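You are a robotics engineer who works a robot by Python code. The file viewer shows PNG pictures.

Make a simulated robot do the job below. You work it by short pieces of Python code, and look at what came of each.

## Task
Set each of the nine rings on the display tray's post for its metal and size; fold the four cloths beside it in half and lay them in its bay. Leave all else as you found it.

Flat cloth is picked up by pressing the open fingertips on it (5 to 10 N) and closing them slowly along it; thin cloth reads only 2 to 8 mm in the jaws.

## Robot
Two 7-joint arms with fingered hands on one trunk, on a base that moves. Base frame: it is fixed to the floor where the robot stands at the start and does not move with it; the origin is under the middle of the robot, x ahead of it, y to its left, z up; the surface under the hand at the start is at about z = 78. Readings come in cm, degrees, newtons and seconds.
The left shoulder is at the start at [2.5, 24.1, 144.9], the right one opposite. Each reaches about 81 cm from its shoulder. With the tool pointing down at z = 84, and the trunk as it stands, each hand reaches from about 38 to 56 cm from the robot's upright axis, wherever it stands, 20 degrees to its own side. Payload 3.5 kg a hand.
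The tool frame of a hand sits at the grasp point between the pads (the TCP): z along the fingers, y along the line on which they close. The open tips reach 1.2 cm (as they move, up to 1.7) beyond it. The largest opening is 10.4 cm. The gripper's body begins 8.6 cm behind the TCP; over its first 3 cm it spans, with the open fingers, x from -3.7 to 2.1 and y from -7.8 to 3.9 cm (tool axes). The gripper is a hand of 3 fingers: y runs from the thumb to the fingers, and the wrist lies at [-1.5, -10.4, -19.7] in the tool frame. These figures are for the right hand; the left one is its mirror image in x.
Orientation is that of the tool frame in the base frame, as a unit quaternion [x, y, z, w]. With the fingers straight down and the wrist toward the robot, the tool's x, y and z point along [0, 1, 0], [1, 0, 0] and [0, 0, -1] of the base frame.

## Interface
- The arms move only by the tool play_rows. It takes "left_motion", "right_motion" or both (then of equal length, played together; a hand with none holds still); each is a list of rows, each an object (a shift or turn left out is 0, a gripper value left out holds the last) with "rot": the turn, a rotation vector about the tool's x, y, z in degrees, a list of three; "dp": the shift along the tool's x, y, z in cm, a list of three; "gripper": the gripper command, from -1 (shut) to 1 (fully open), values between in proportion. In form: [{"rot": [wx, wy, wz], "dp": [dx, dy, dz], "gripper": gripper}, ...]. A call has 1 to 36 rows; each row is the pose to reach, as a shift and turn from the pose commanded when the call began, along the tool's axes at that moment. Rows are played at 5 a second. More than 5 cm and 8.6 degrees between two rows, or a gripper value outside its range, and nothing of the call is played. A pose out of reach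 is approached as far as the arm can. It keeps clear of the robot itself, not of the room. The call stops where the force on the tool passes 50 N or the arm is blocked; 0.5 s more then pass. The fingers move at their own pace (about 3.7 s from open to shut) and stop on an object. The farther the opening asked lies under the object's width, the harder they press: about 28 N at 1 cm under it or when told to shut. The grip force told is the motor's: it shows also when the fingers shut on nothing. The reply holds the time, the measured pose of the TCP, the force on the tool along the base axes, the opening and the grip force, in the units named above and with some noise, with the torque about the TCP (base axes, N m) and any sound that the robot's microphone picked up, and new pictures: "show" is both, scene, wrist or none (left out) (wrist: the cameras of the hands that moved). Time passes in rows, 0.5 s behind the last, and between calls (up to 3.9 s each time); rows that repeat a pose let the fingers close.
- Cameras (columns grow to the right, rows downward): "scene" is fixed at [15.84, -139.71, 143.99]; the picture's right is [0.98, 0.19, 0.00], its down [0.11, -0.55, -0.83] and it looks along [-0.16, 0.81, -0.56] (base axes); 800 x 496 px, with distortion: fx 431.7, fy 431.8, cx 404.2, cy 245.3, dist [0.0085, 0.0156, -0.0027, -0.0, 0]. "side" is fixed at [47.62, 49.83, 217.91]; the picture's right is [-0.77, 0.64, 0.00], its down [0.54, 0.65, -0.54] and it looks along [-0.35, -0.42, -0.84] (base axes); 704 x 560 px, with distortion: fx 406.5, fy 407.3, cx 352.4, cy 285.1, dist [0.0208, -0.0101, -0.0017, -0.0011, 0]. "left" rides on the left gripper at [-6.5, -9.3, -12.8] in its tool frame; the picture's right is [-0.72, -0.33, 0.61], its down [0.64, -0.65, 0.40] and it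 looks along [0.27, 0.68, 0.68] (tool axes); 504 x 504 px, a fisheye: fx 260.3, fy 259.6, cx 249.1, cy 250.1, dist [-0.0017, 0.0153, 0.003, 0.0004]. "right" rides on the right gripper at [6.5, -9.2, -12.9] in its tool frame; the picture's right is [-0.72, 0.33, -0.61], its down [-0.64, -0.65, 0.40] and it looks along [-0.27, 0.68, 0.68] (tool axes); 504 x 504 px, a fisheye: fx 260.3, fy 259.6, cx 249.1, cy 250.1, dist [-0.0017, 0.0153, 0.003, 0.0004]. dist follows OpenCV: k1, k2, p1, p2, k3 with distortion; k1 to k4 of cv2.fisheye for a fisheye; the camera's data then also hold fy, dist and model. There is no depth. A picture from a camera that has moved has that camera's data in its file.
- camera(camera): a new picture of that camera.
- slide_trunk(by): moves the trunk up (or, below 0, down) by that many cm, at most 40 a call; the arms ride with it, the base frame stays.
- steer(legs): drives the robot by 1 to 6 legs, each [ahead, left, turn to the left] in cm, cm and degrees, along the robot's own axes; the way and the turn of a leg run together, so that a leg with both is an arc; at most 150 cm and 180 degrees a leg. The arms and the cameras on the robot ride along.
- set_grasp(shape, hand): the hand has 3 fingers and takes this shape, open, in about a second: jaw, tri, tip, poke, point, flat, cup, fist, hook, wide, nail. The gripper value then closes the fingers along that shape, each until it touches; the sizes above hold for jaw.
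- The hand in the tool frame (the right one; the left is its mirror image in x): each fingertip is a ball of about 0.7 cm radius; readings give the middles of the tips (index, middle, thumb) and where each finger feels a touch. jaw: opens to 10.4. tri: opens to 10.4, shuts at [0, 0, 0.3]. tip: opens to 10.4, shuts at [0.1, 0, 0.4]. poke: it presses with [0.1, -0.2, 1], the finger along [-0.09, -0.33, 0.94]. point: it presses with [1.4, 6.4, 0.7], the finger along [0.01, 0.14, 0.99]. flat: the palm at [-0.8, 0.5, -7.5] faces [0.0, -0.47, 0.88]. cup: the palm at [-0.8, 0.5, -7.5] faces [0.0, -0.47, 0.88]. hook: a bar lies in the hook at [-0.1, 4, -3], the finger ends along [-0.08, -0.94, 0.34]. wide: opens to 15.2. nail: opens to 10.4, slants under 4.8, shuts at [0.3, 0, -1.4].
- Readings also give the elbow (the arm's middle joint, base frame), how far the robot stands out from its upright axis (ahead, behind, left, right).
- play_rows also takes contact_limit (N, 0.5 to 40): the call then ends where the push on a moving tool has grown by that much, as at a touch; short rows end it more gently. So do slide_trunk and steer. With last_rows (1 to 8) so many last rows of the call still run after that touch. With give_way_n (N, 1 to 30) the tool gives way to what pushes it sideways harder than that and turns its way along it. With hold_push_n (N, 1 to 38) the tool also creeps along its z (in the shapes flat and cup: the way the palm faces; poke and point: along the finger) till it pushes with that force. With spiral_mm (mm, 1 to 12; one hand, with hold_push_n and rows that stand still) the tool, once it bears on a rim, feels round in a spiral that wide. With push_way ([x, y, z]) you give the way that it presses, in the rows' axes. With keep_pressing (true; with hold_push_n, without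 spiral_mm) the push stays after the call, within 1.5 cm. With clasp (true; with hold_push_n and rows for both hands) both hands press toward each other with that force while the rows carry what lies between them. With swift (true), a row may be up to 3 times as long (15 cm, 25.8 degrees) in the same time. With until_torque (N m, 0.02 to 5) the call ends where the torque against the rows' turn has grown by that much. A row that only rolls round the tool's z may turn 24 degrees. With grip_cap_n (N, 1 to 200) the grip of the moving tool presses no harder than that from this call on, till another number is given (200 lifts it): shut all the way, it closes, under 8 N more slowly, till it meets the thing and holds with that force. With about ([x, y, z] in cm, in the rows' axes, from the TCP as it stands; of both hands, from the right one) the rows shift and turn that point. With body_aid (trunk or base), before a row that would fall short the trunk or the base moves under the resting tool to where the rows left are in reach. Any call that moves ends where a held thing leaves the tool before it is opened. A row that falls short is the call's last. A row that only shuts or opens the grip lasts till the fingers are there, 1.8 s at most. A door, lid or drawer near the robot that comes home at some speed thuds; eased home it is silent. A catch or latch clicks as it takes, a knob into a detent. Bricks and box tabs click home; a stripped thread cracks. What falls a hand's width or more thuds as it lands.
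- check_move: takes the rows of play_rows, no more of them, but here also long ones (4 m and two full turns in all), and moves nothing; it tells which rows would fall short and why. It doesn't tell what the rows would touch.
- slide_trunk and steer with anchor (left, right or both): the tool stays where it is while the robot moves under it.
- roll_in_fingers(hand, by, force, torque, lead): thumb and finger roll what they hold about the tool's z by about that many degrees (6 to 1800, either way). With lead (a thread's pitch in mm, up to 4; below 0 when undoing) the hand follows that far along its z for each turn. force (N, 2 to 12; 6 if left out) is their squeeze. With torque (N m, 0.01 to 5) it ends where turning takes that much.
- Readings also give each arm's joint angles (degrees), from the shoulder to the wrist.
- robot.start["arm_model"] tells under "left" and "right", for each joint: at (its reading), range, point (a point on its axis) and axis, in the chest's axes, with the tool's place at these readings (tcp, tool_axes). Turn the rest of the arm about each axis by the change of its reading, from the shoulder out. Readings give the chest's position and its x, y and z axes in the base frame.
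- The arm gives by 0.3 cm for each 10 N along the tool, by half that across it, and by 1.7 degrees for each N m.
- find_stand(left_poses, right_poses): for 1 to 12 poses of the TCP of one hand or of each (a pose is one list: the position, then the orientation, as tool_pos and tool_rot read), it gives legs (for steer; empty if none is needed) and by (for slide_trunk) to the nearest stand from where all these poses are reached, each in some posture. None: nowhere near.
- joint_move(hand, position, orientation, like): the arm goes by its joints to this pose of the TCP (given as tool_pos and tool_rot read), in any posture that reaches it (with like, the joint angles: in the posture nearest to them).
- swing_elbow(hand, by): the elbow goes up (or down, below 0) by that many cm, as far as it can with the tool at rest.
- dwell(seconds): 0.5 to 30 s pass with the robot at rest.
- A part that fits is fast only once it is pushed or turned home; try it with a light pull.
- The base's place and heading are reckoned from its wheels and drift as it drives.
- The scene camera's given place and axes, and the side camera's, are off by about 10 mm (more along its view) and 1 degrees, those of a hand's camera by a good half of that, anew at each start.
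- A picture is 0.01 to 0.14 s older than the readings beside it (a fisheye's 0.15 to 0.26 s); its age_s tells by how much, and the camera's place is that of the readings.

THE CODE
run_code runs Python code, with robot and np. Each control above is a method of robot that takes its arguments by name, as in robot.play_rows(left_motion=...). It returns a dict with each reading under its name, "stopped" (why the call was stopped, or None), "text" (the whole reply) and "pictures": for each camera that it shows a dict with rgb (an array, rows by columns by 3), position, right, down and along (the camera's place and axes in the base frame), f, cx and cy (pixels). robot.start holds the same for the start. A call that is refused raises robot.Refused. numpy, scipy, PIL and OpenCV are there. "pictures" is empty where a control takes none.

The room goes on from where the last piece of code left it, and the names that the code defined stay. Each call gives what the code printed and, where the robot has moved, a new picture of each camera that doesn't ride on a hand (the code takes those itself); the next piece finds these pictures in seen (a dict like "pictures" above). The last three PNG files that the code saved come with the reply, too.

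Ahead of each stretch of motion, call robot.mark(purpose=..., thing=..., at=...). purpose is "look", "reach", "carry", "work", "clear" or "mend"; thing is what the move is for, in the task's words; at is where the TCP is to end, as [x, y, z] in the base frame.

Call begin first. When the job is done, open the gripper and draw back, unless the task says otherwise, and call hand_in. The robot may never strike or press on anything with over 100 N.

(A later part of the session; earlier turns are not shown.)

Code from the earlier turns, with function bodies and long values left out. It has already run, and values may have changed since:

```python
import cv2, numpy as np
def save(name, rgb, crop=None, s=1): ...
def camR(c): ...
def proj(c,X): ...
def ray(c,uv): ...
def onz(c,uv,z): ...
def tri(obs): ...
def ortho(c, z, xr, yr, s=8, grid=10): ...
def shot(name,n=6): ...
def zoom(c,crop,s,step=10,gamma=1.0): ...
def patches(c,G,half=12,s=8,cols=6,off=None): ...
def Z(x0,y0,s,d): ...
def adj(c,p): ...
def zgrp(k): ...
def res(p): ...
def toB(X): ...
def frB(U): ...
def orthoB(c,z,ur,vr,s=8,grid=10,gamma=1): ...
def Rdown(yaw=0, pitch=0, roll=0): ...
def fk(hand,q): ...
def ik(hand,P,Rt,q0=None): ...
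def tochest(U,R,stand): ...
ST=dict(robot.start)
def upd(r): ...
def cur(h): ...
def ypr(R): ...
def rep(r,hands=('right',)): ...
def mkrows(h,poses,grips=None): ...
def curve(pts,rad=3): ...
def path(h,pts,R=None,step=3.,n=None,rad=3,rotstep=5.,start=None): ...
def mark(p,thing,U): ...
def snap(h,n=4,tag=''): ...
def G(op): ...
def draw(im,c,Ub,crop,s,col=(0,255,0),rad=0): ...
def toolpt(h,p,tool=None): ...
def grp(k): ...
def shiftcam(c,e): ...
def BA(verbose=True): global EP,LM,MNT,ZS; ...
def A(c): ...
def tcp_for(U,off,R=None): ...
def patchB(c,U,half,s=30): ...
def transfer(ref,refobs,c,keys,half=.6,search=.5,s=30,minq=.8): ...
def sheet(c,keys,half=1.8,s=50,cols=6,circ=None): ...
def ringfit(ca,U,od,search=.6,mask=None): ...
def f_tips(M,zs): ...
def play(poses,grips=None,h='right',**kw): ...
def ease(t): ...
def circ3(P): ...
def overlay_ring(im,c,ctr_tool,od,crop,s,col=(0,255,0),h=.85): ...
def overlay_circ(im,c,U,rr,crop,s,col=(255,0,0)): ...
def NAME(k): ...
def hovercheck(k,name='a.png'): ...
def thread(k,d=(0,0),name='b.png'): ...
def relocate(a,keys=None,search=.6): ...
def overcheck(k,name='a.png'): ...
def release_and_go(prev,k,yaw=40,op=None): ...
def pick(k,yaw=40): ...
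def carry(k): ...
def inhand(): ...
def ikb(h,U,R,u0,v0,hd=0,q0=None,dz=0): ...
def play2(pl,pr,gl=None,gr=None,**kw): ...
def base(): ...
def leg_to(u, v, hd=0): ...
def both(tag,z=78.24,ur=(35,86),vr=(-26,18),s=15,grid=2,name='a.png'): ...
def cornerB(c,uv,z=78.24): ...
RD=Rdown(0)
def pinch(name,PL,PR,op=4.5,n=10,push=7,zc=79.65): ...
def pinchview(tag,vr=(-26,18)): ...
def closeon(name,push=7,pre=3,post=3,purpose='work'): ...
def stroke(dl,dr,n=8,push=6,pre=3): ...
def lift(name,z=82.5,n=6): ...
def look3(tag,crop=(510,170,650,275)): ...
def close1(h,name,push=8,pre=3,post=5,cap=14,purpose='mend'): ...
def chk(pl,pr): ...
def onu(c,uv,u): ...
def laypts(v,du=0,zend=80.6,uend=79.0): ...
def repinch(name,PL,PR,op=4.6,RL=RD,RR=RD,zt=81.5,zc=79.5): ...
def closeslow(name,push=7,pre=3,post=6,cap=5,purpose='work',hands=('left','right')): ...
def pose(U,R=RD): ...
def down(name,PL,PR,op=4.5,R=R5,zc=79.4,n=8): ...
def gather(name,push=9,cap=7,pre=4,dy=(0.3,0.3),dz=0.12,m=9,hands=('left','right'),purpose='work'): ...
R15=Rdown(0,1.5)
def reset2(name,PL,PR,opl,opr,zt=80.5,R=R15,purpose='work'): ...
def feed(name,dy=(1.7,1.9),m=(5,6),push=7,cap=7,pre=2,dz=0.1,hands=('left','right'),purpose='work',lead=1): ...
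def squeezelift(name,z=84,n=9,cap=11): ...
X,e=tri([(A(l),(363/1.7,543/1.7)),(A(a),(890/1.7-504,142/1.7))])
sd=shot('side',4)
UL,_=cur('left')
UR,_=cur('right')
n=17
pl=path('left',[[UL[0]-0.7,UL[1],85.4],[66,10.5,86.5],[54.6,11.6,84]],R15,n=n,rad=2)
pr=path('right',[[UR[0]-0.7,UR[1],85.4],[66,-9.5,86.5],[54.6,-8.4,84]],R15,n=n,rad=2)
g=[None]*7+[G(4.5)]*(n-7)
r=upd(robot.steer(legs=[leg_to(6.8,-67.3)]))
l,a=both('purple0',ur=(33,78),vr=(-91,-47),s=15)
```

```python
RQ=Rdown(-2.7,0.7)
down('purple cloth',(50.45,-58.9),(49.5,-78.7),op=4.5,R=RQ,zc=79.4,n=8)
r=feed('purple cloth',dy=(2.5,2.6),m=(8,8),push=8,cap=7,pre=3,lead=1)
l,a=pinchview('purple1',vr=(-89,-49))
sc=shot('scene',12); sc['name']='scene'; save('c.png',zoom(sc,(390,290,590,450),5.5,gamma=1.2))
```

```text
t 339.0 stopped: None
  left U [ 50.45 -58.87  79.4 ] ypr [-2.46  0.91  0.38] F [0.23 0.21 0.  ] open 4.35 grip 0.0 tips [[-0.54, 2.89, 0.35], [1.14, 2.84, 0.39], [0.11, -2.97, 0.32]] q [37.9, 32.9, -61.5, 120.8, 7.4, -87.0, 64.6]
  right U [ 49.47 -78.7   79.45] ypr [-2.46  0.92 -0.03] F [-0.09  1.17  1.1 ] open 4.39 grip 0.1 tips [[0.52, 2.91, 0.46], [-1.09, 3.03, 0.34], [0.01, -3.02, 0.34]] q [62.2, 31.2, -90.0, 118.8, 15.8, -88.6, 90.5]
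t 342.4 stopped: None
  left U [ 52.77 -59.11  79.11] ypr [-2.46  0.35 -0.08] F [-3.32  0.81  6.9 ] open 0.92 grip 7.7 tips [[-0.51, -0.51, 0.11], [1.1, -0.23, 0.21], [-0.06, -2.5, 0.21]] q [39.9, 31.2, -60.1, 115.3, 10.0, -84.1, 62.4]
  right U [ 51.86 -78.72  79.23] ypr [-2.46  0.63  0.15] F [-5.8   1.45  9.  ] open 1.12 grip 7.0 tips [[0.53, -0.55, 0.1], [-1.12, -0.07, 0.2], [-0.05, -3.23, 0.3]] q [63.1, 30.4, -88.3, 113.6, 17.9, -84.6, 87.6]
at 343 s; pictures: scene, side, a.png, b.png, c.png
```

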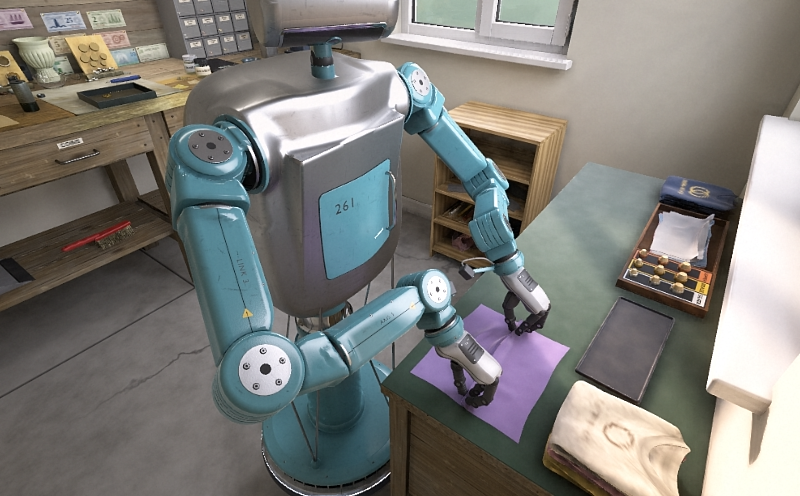

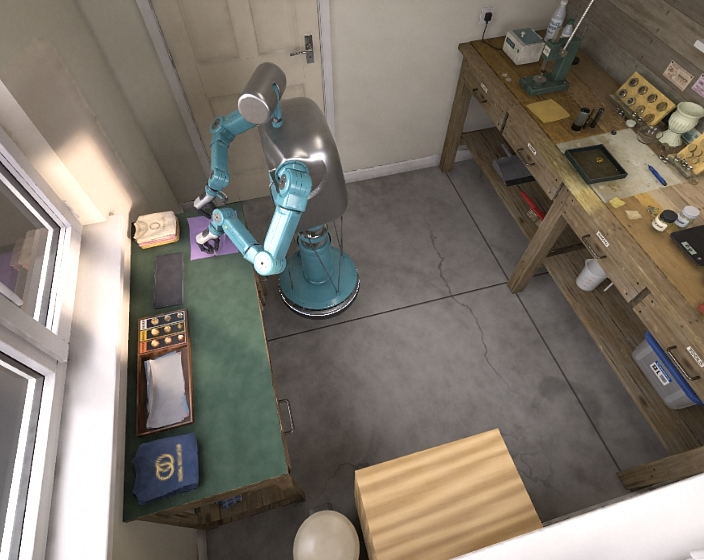

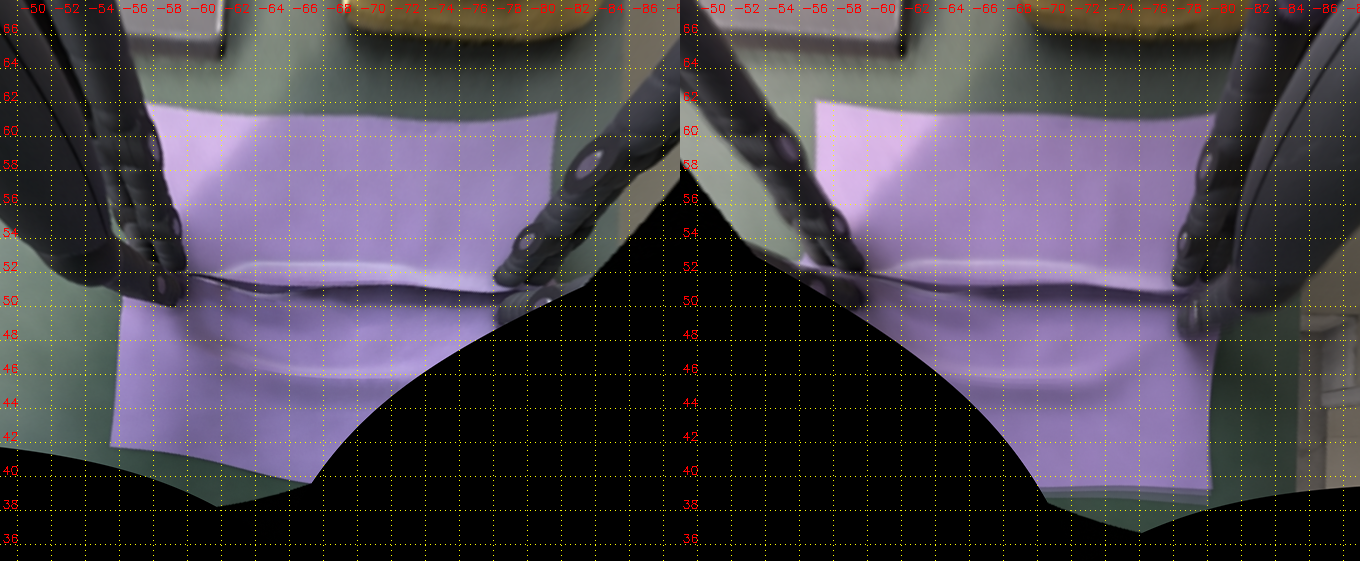

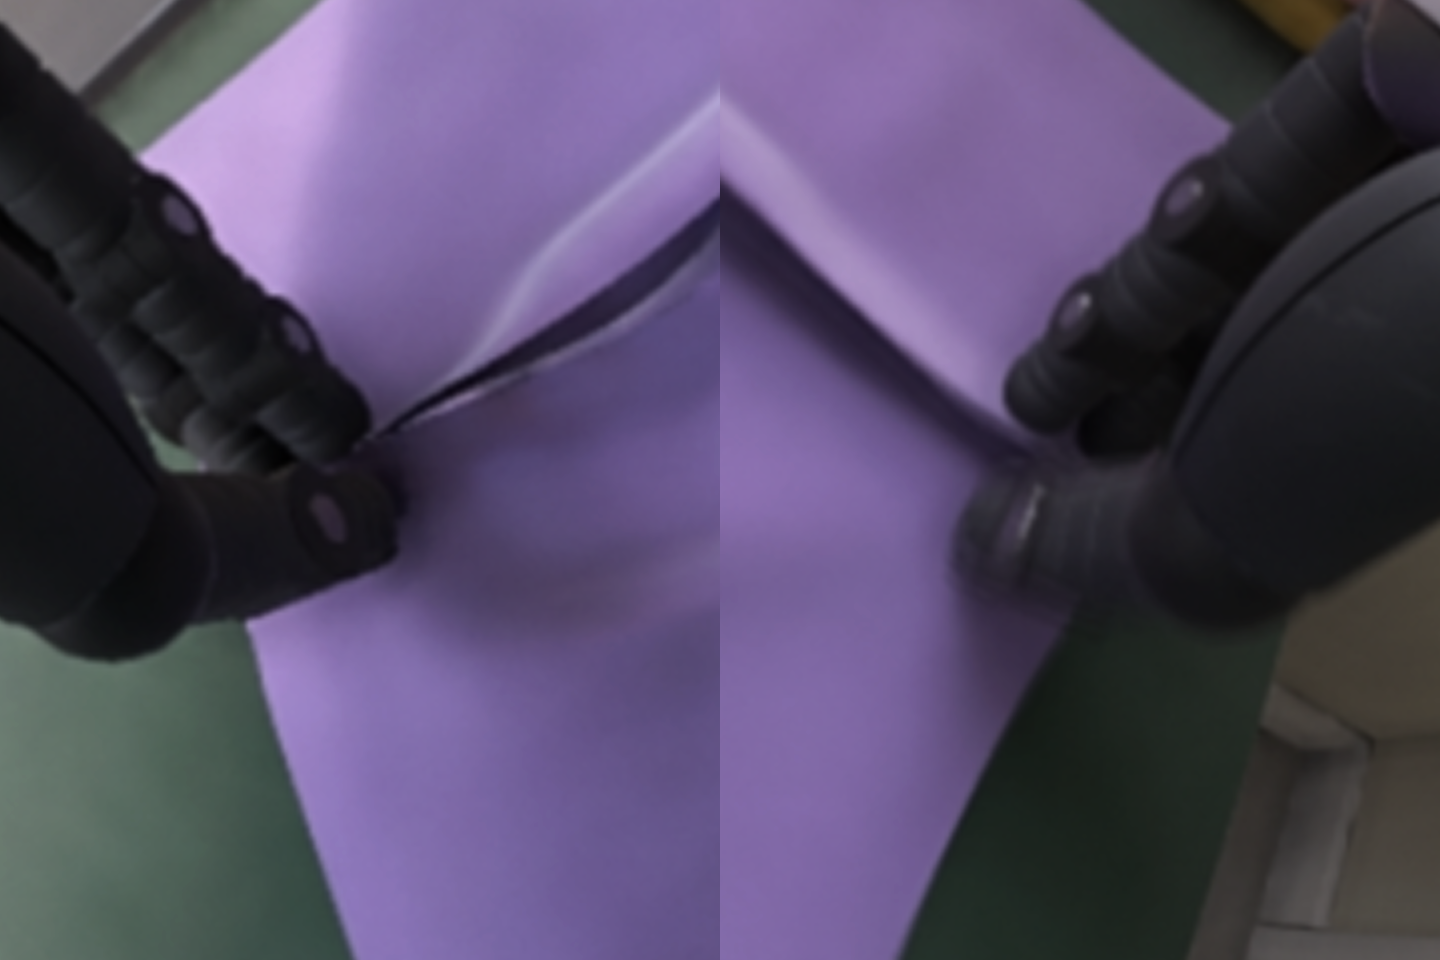

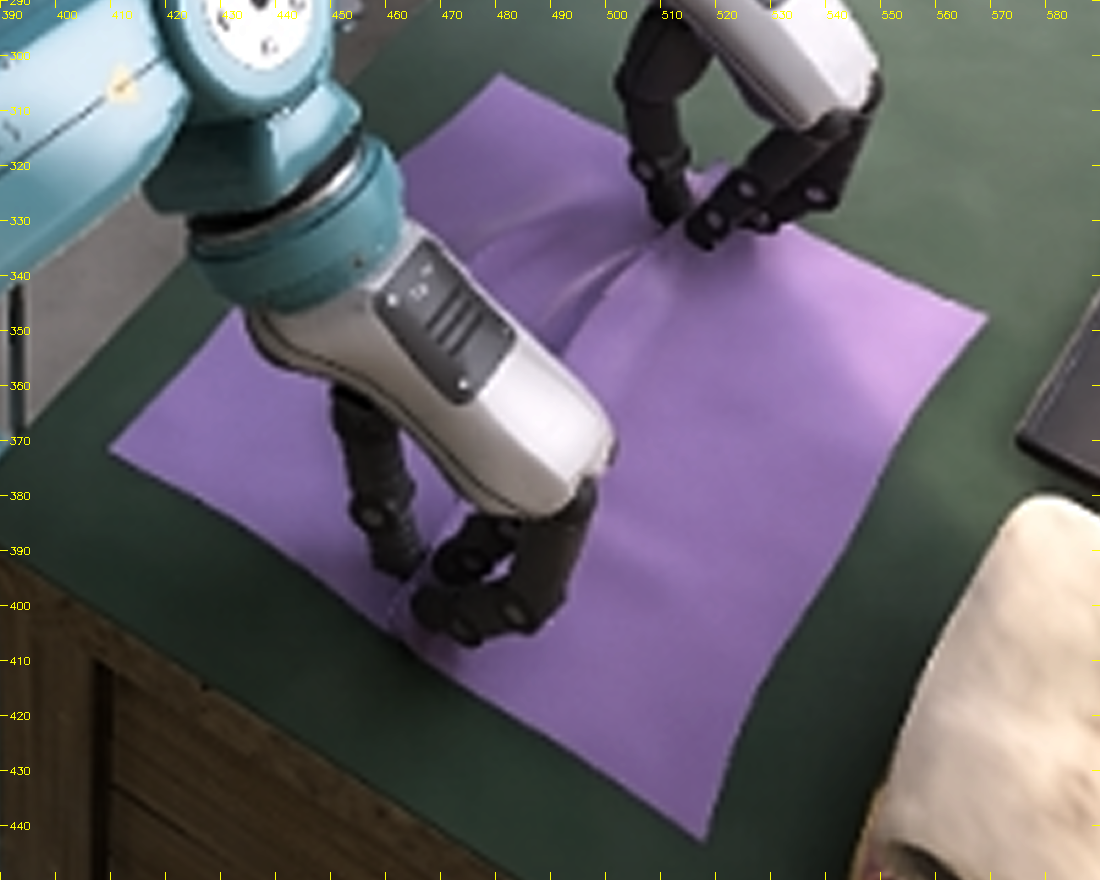

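```python
r=upd(robot.camera(camera='right')); rep(r,('left','right'))
l,a=pinchview('purple2',vr=(-89,-49))
sc=shot('scene',12); sc['name']='scene'; save('c.png',zoom(sc,(420,300,560,420),8,gamma=1.0))
```

```text
t None stopped: None
  left U [ 52.77 -59.11  79.11] ypr [-2.46  0.35 -0.08] F [-3.32  0.81  6.9 ] open 0.92 grip 7.7 tips [[-0.51, -0.51, 0.11], [1.1, -0.23, 0.21], [-0.06, -2.5, 0.21]] q [39.9, 31.2, -60.1, 115.3, 10.0, -84.1, 62.4]
  right U [ 51.86 -78.72  79.23] ypr [-2.46  0.63  0.15] F [-5.8   1.45  9.  ] open 1.12 grip 7.0 tips [[0.53, -0.55, 0.1], [-1.12, -0.07, 0.2], [-0.05, -3.23, 0.3]] q [63.1, 30.4, -88.3, 113.6, 17.9, -84.6, 87.6]
at 343 s; pictures: a.png, b.png, c.png
```

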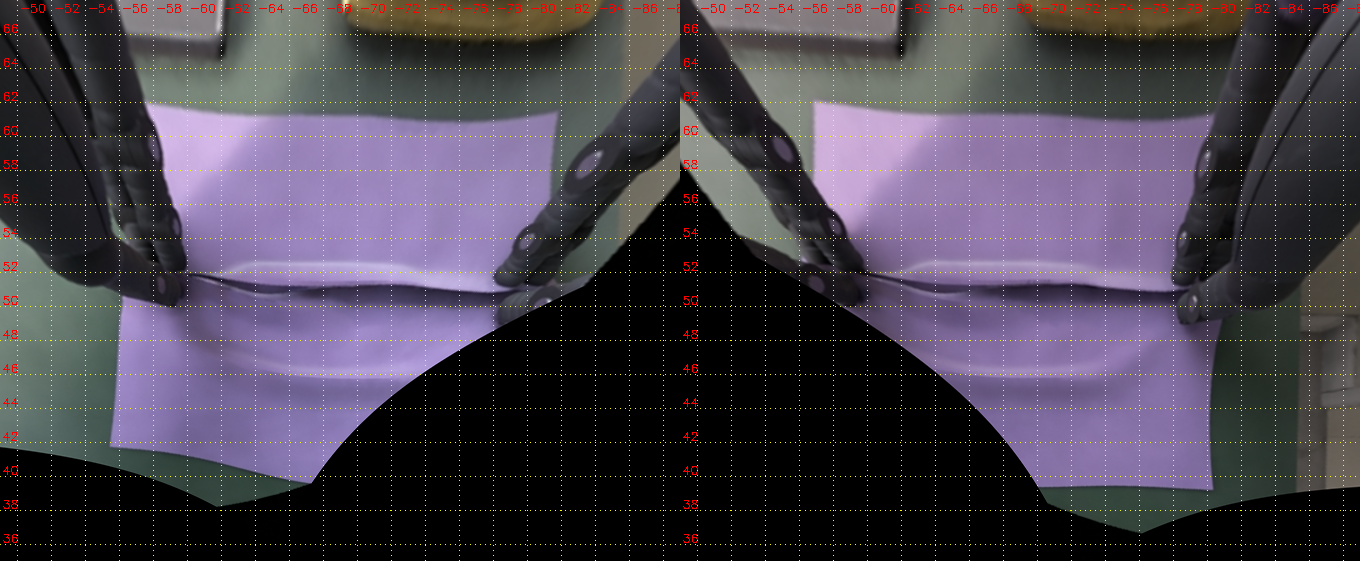

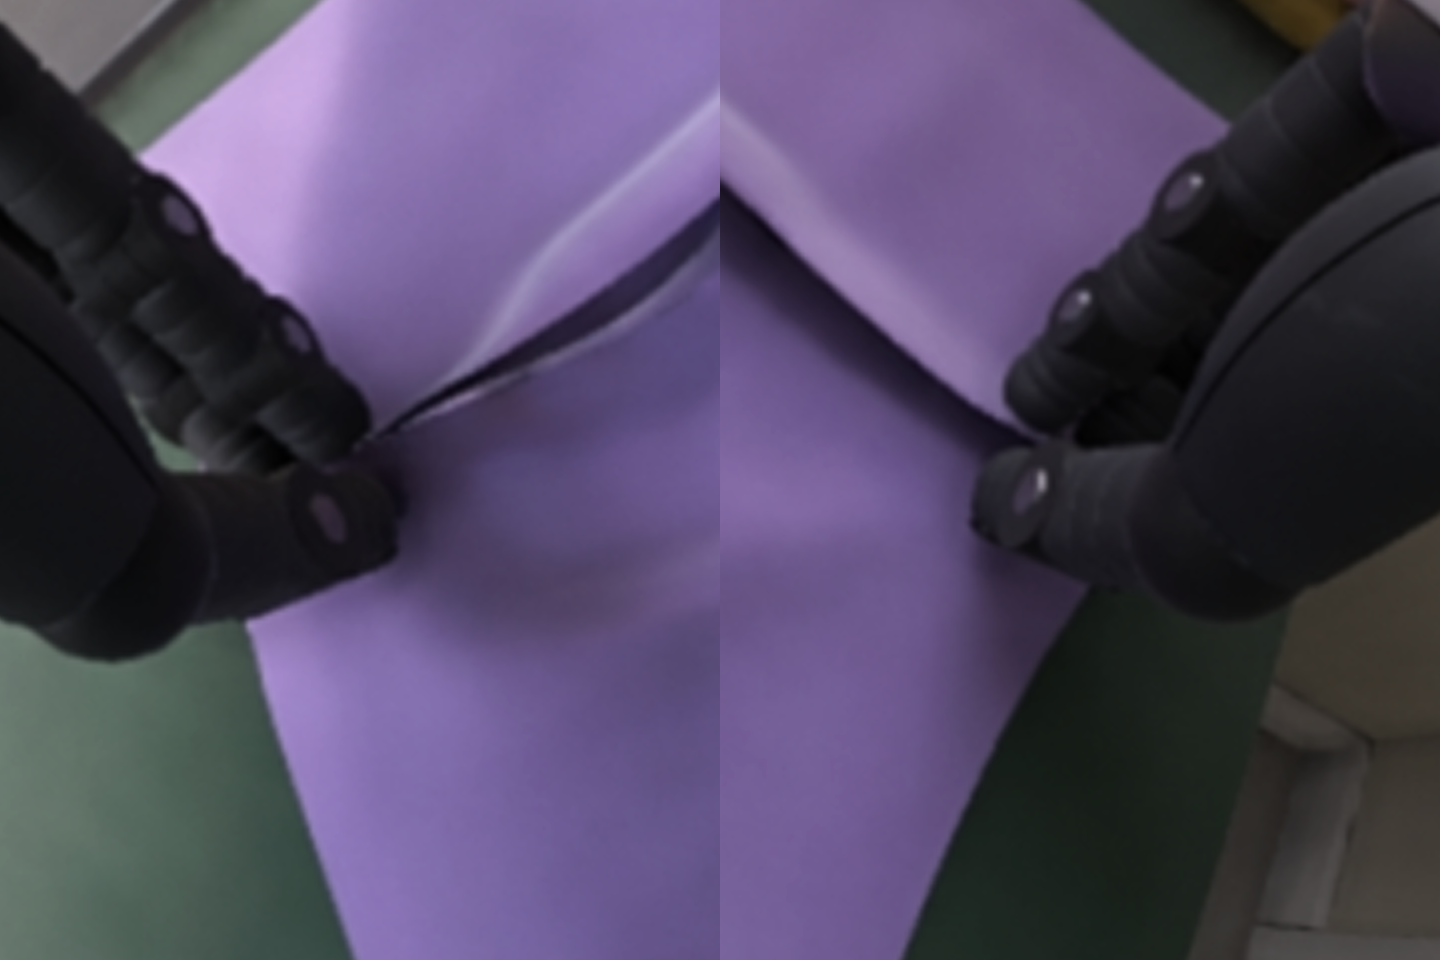

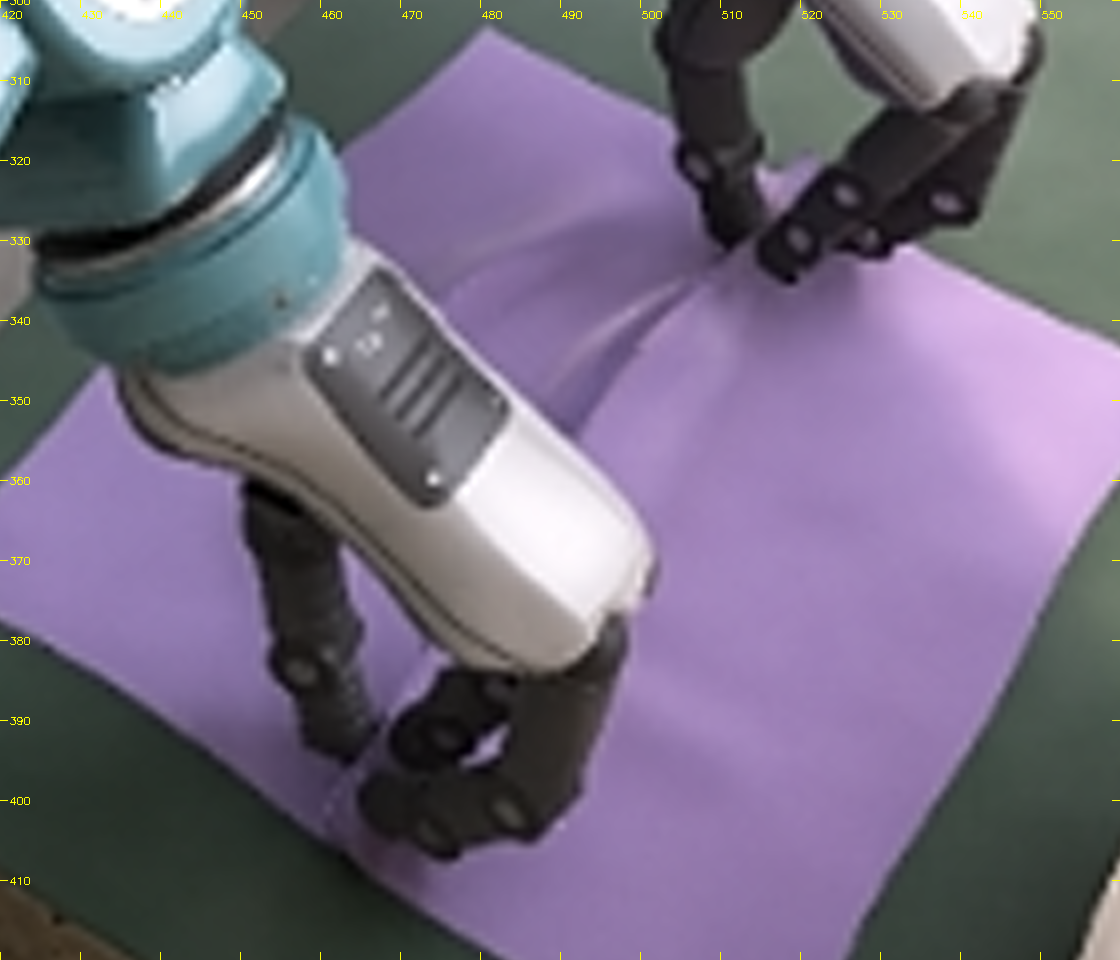

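```python
r=squeezelift('purple cloth',z=83)
l,a=pinchview('purple3',vr=(-89,-49))
sc=shot('scene',12); sc['name']='scene'; save('c.png',zoom(sc,(390,290,590,450),5.5,gamma=1.2))
```

```text
t 345.4 stopped: None
  left U [ 52.93 -59.03  82.71] ypr [-0.2   0.51 -0.06] F [ 0.18  0.08 -1.2 ] open 0.02 grip 10.9 tips [[-0.69, -0.35, 0.18], [1.09, -0.36, 0.2], [-0.09, -1.65, 0.19]] q [42.1, 30.3, -57.5, 119.6, 11.9, -91.8, 62.7]
  right U [ 52.08 -78.78  82.64] ypr [-0.3   0.01 -0.41] F [0.24 1.42 1.2 ] open 0.2 grip 11.0 tips [[0.49, -0.43, 0.1], [-1.08, -0.52, 0.13], [-0.08, -1.93, 0.22]] q [66.1, 31.5, -85.4, 117.5, 22.9, -87.6, 84.0]
at 345 s; pictures: scene, side, a.png, b.png, c.png
```

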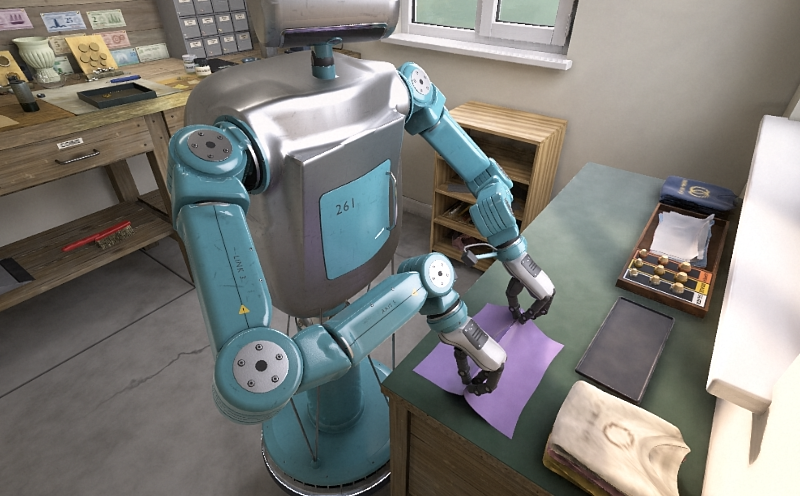

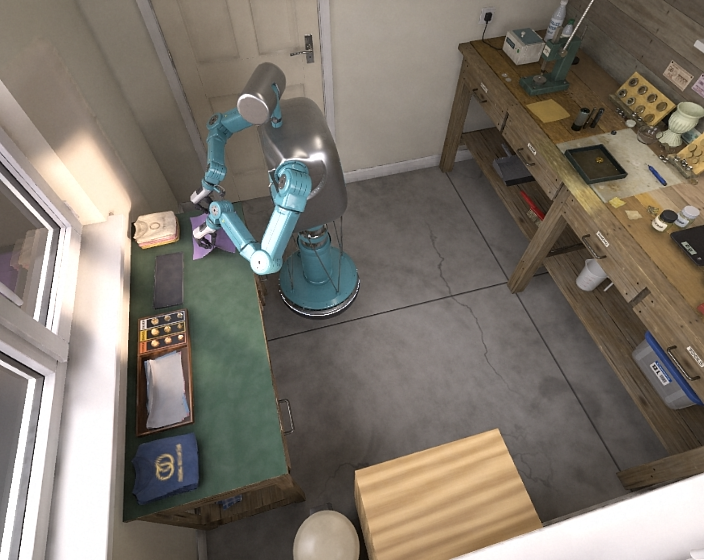

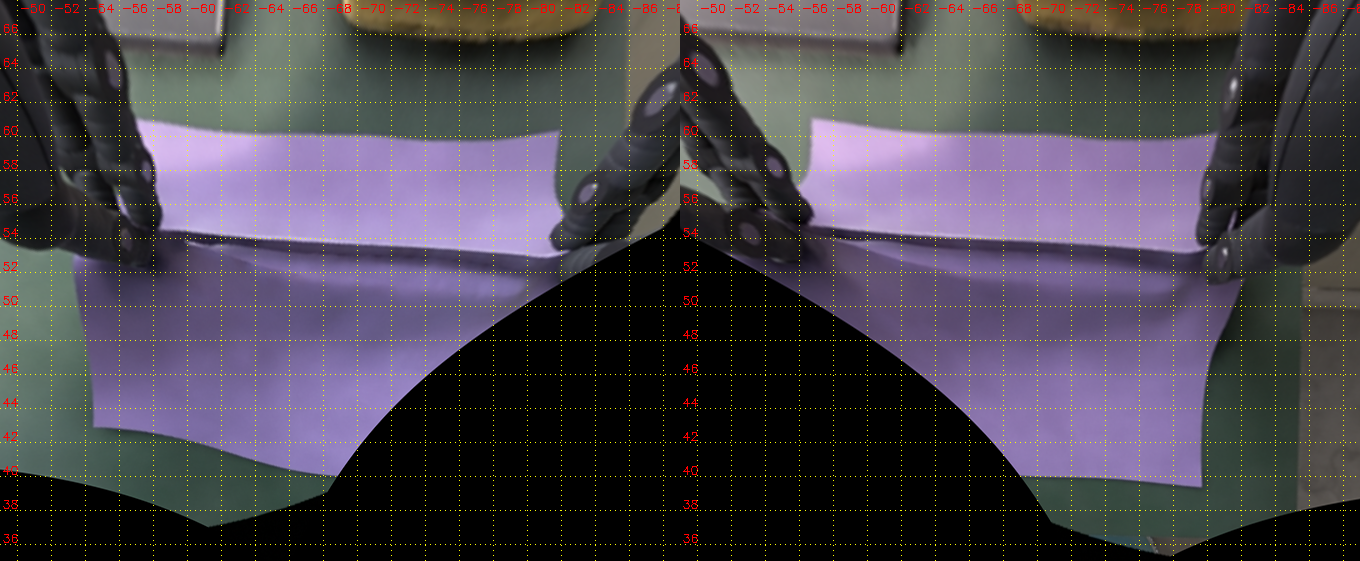

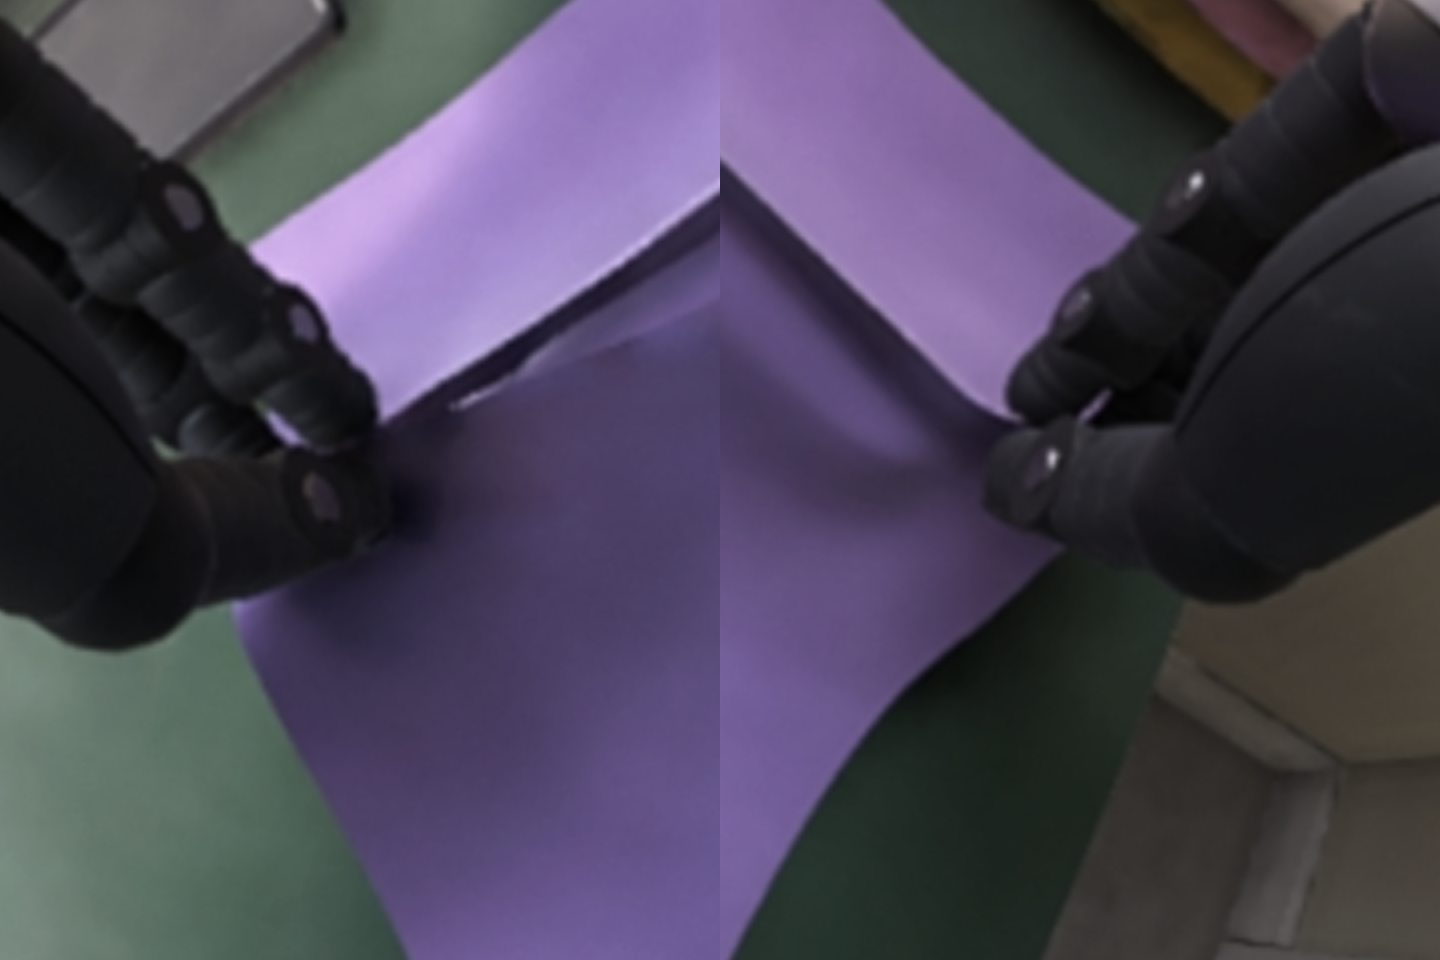

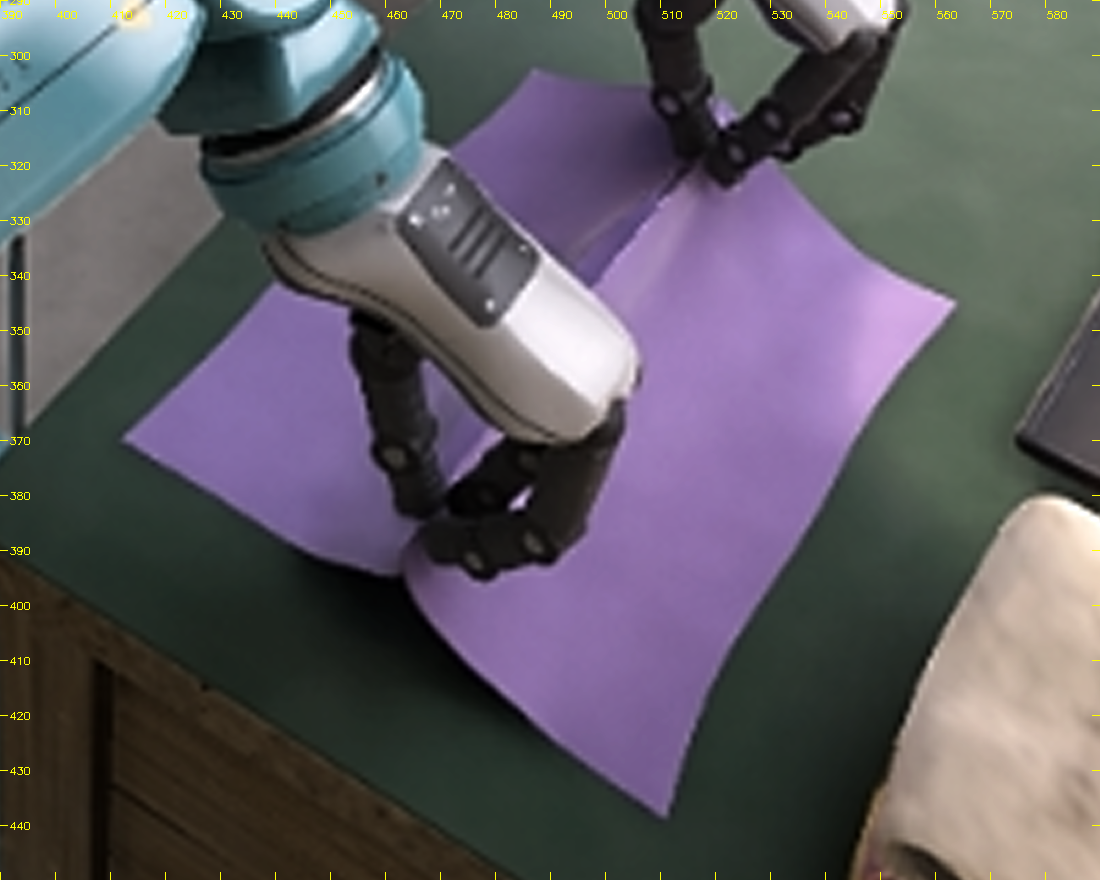

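```python
mark('work','purple cloth',[56.4,-78.8,92.3])
n=13
pl=path('left',[[53.3,-59.0,90.5],[56.3,-59.0,92.3]],RD,n=n,rad=3); pr=path('right',[[53.0,-78.8,90.5],[56.2,-78.8,92.3]],RD,n=n,rad=3)
r=play2(pl,pr); rep(r,('left','right'))
l,a,sc=look3('purplehang',crop=(420,240,620,420))
```

```text
t 348.2 stopped: None
  left U [ 56.36 -59.03  92.25] ypr [-0.2  -0.1   0.06] F [-0.44  0.24 -0.8 ] open 0.02 grip 11.4 tips [[-0.69, -0.35, 0.18], [1.09, -0.36, 0.2], [-0.09, -1.65, 0.19]] q [54.4, 26.3, -50.2, 118.9, 23.9, -103.2, 57.5]
  right U [ 56.22 -78.83  92.33] ypr [0.12 0.09 0.35] F [-0.05  1.08  0.7 ] open 0.2 grip 11.2 tips [[0.49, -0.43, 0.1], [-1.08, -0.52, 0.13], [-0.08, -1.93, 0.22]] q [76.3, 30.6, -76.0, 116.1, 37.1, -92.2, 76.5]
at 349 s; pictures: scene, side, b.png, c.png
```

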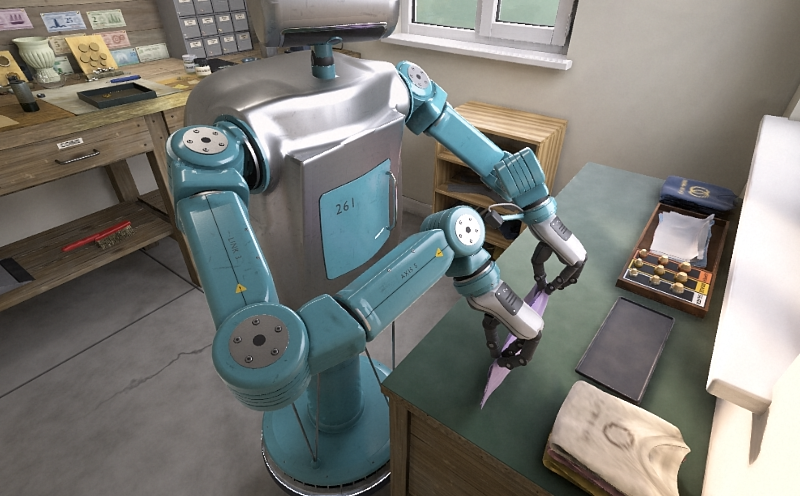

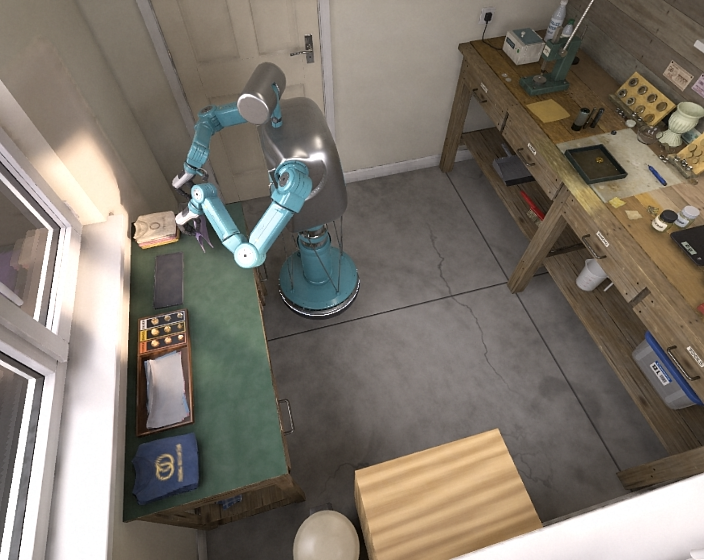

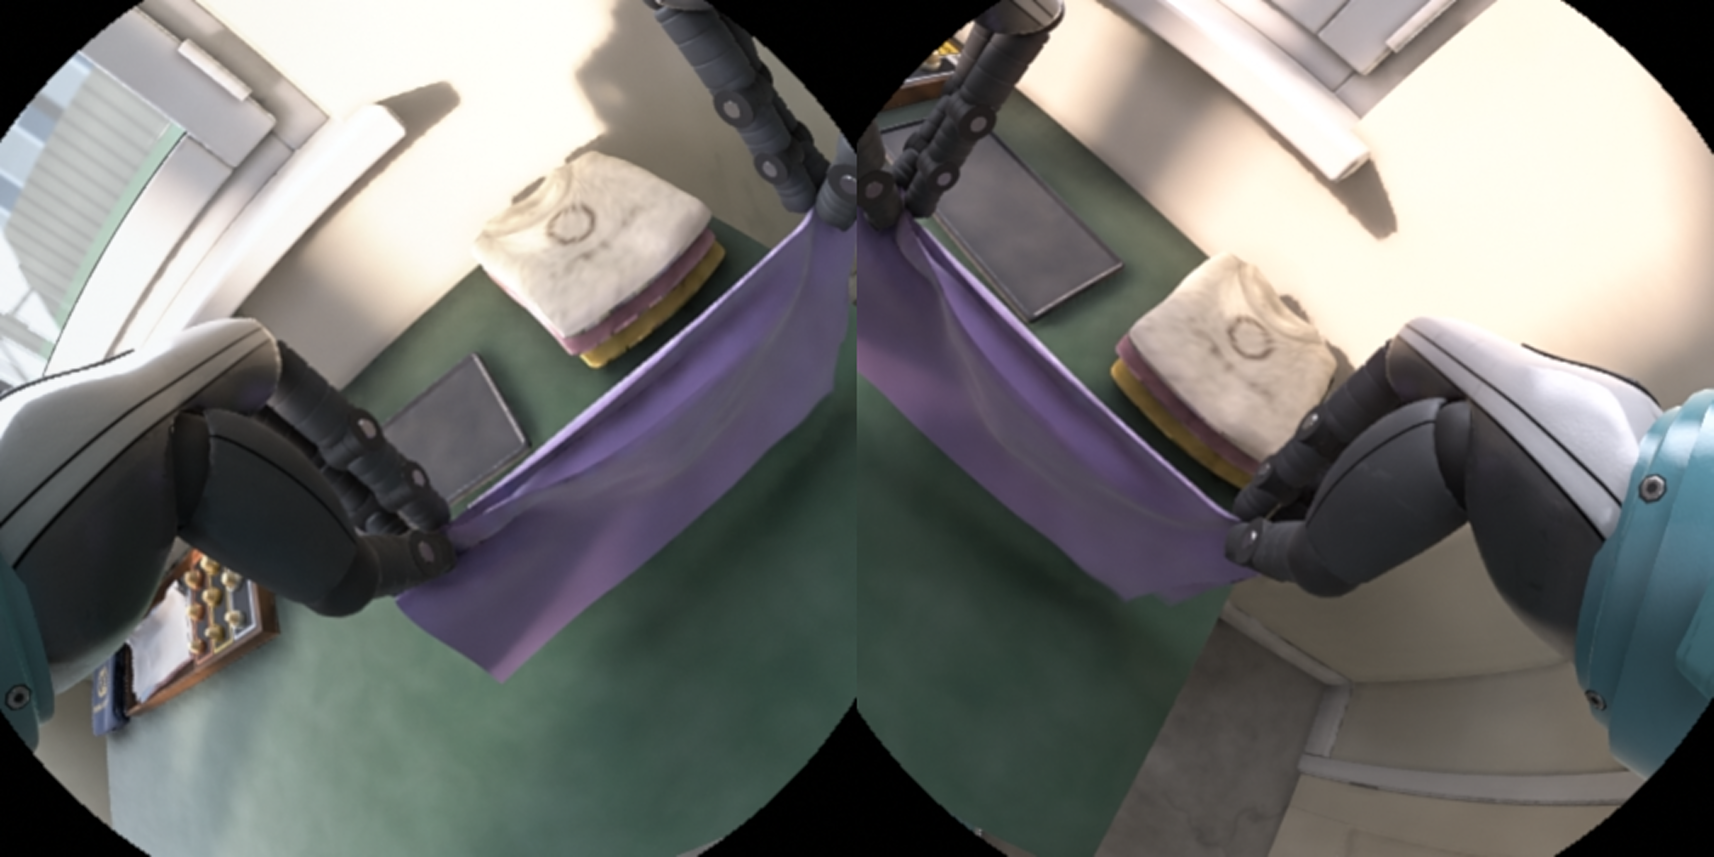

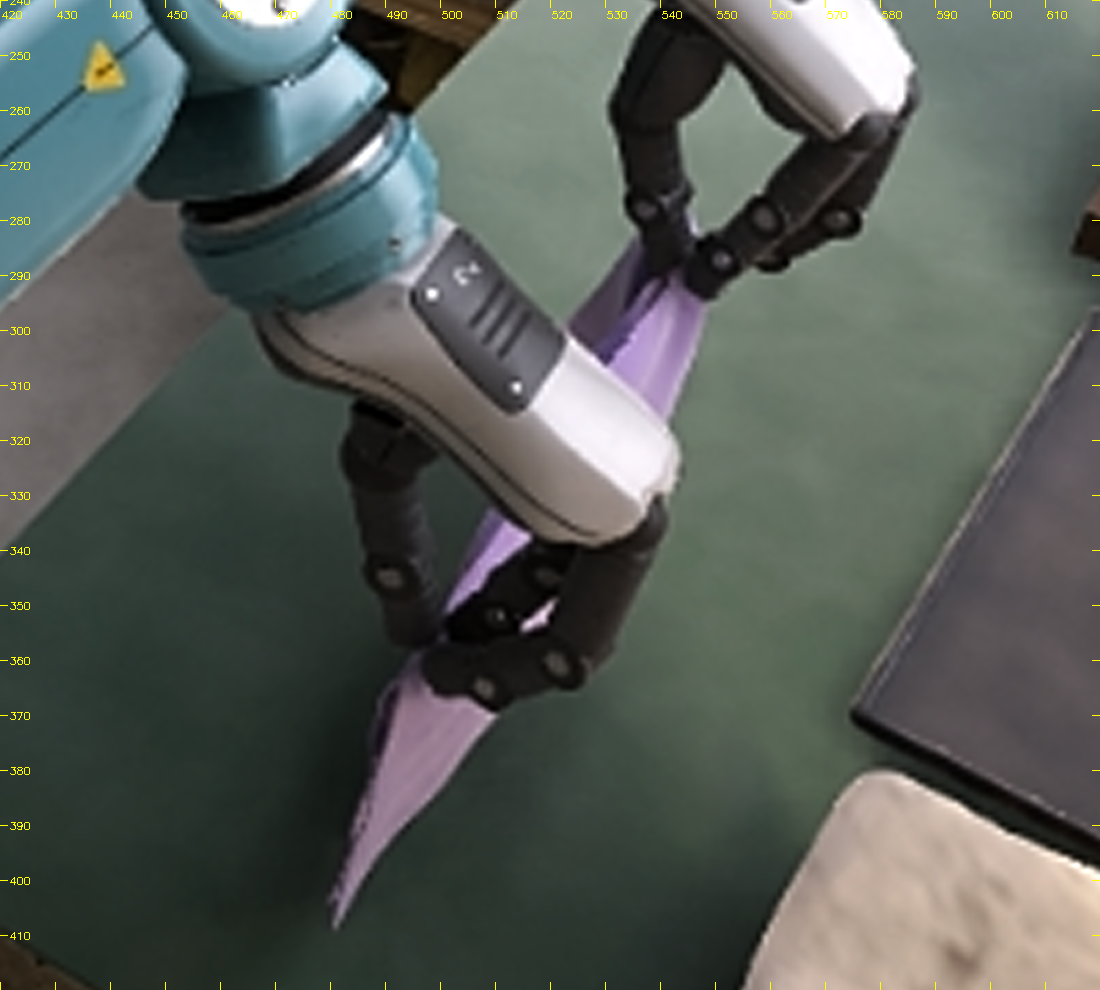

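```python
mark('carry','purple cloth',[59.4,-10,92.3])
r=upd(robot.steer(legs=[leg_to(9.8,-2.5,0)])); rep(r,('left','right')); print(base())
l,a,sc=look3('hang',crop=(560,130,720,260))
l=snap('left',tag='hang'); a=snap('right',tag='hang')
save('a.png',np.hstack([orthoB(A(c),80.35,(50,88),(-22,22),17,grid=2) for c in (l,a)]))
```

```text
t 353.1 stopped: None
  left U [59.25  8.   92.23] ypr [ 0.28 -0.1   0.06] F [ 0.11  0.49 -0.5 ] open 0.02 grip 11.3 tips [[-0.69, -0.35, 0.18], [1.09, -0.36, 0.2], [-0.09, -1.65, 0.19]] q [54.4, 26.4, -50.2, 119.1, 23.8, -103.2, 57.6]
  right U [ 59.32 -11.8   92.3 ] ypr [0.69 0.19 0.29] F [0.58 1.14 0.8 ] open 0.2 grip 11.2 tips [[0.49, -0.43, 0.1], [-1.08, -0.52, 0.13], [-0.08, -1.93, 0.22]] q [76.3, 30.6, -76.0, 116.1, 37.1, -92.1, 76.6]
[ 9.13 -3.05 -0.7 ]
at 354 s; pictures: scene, side, b.png, c.png, a.png
```

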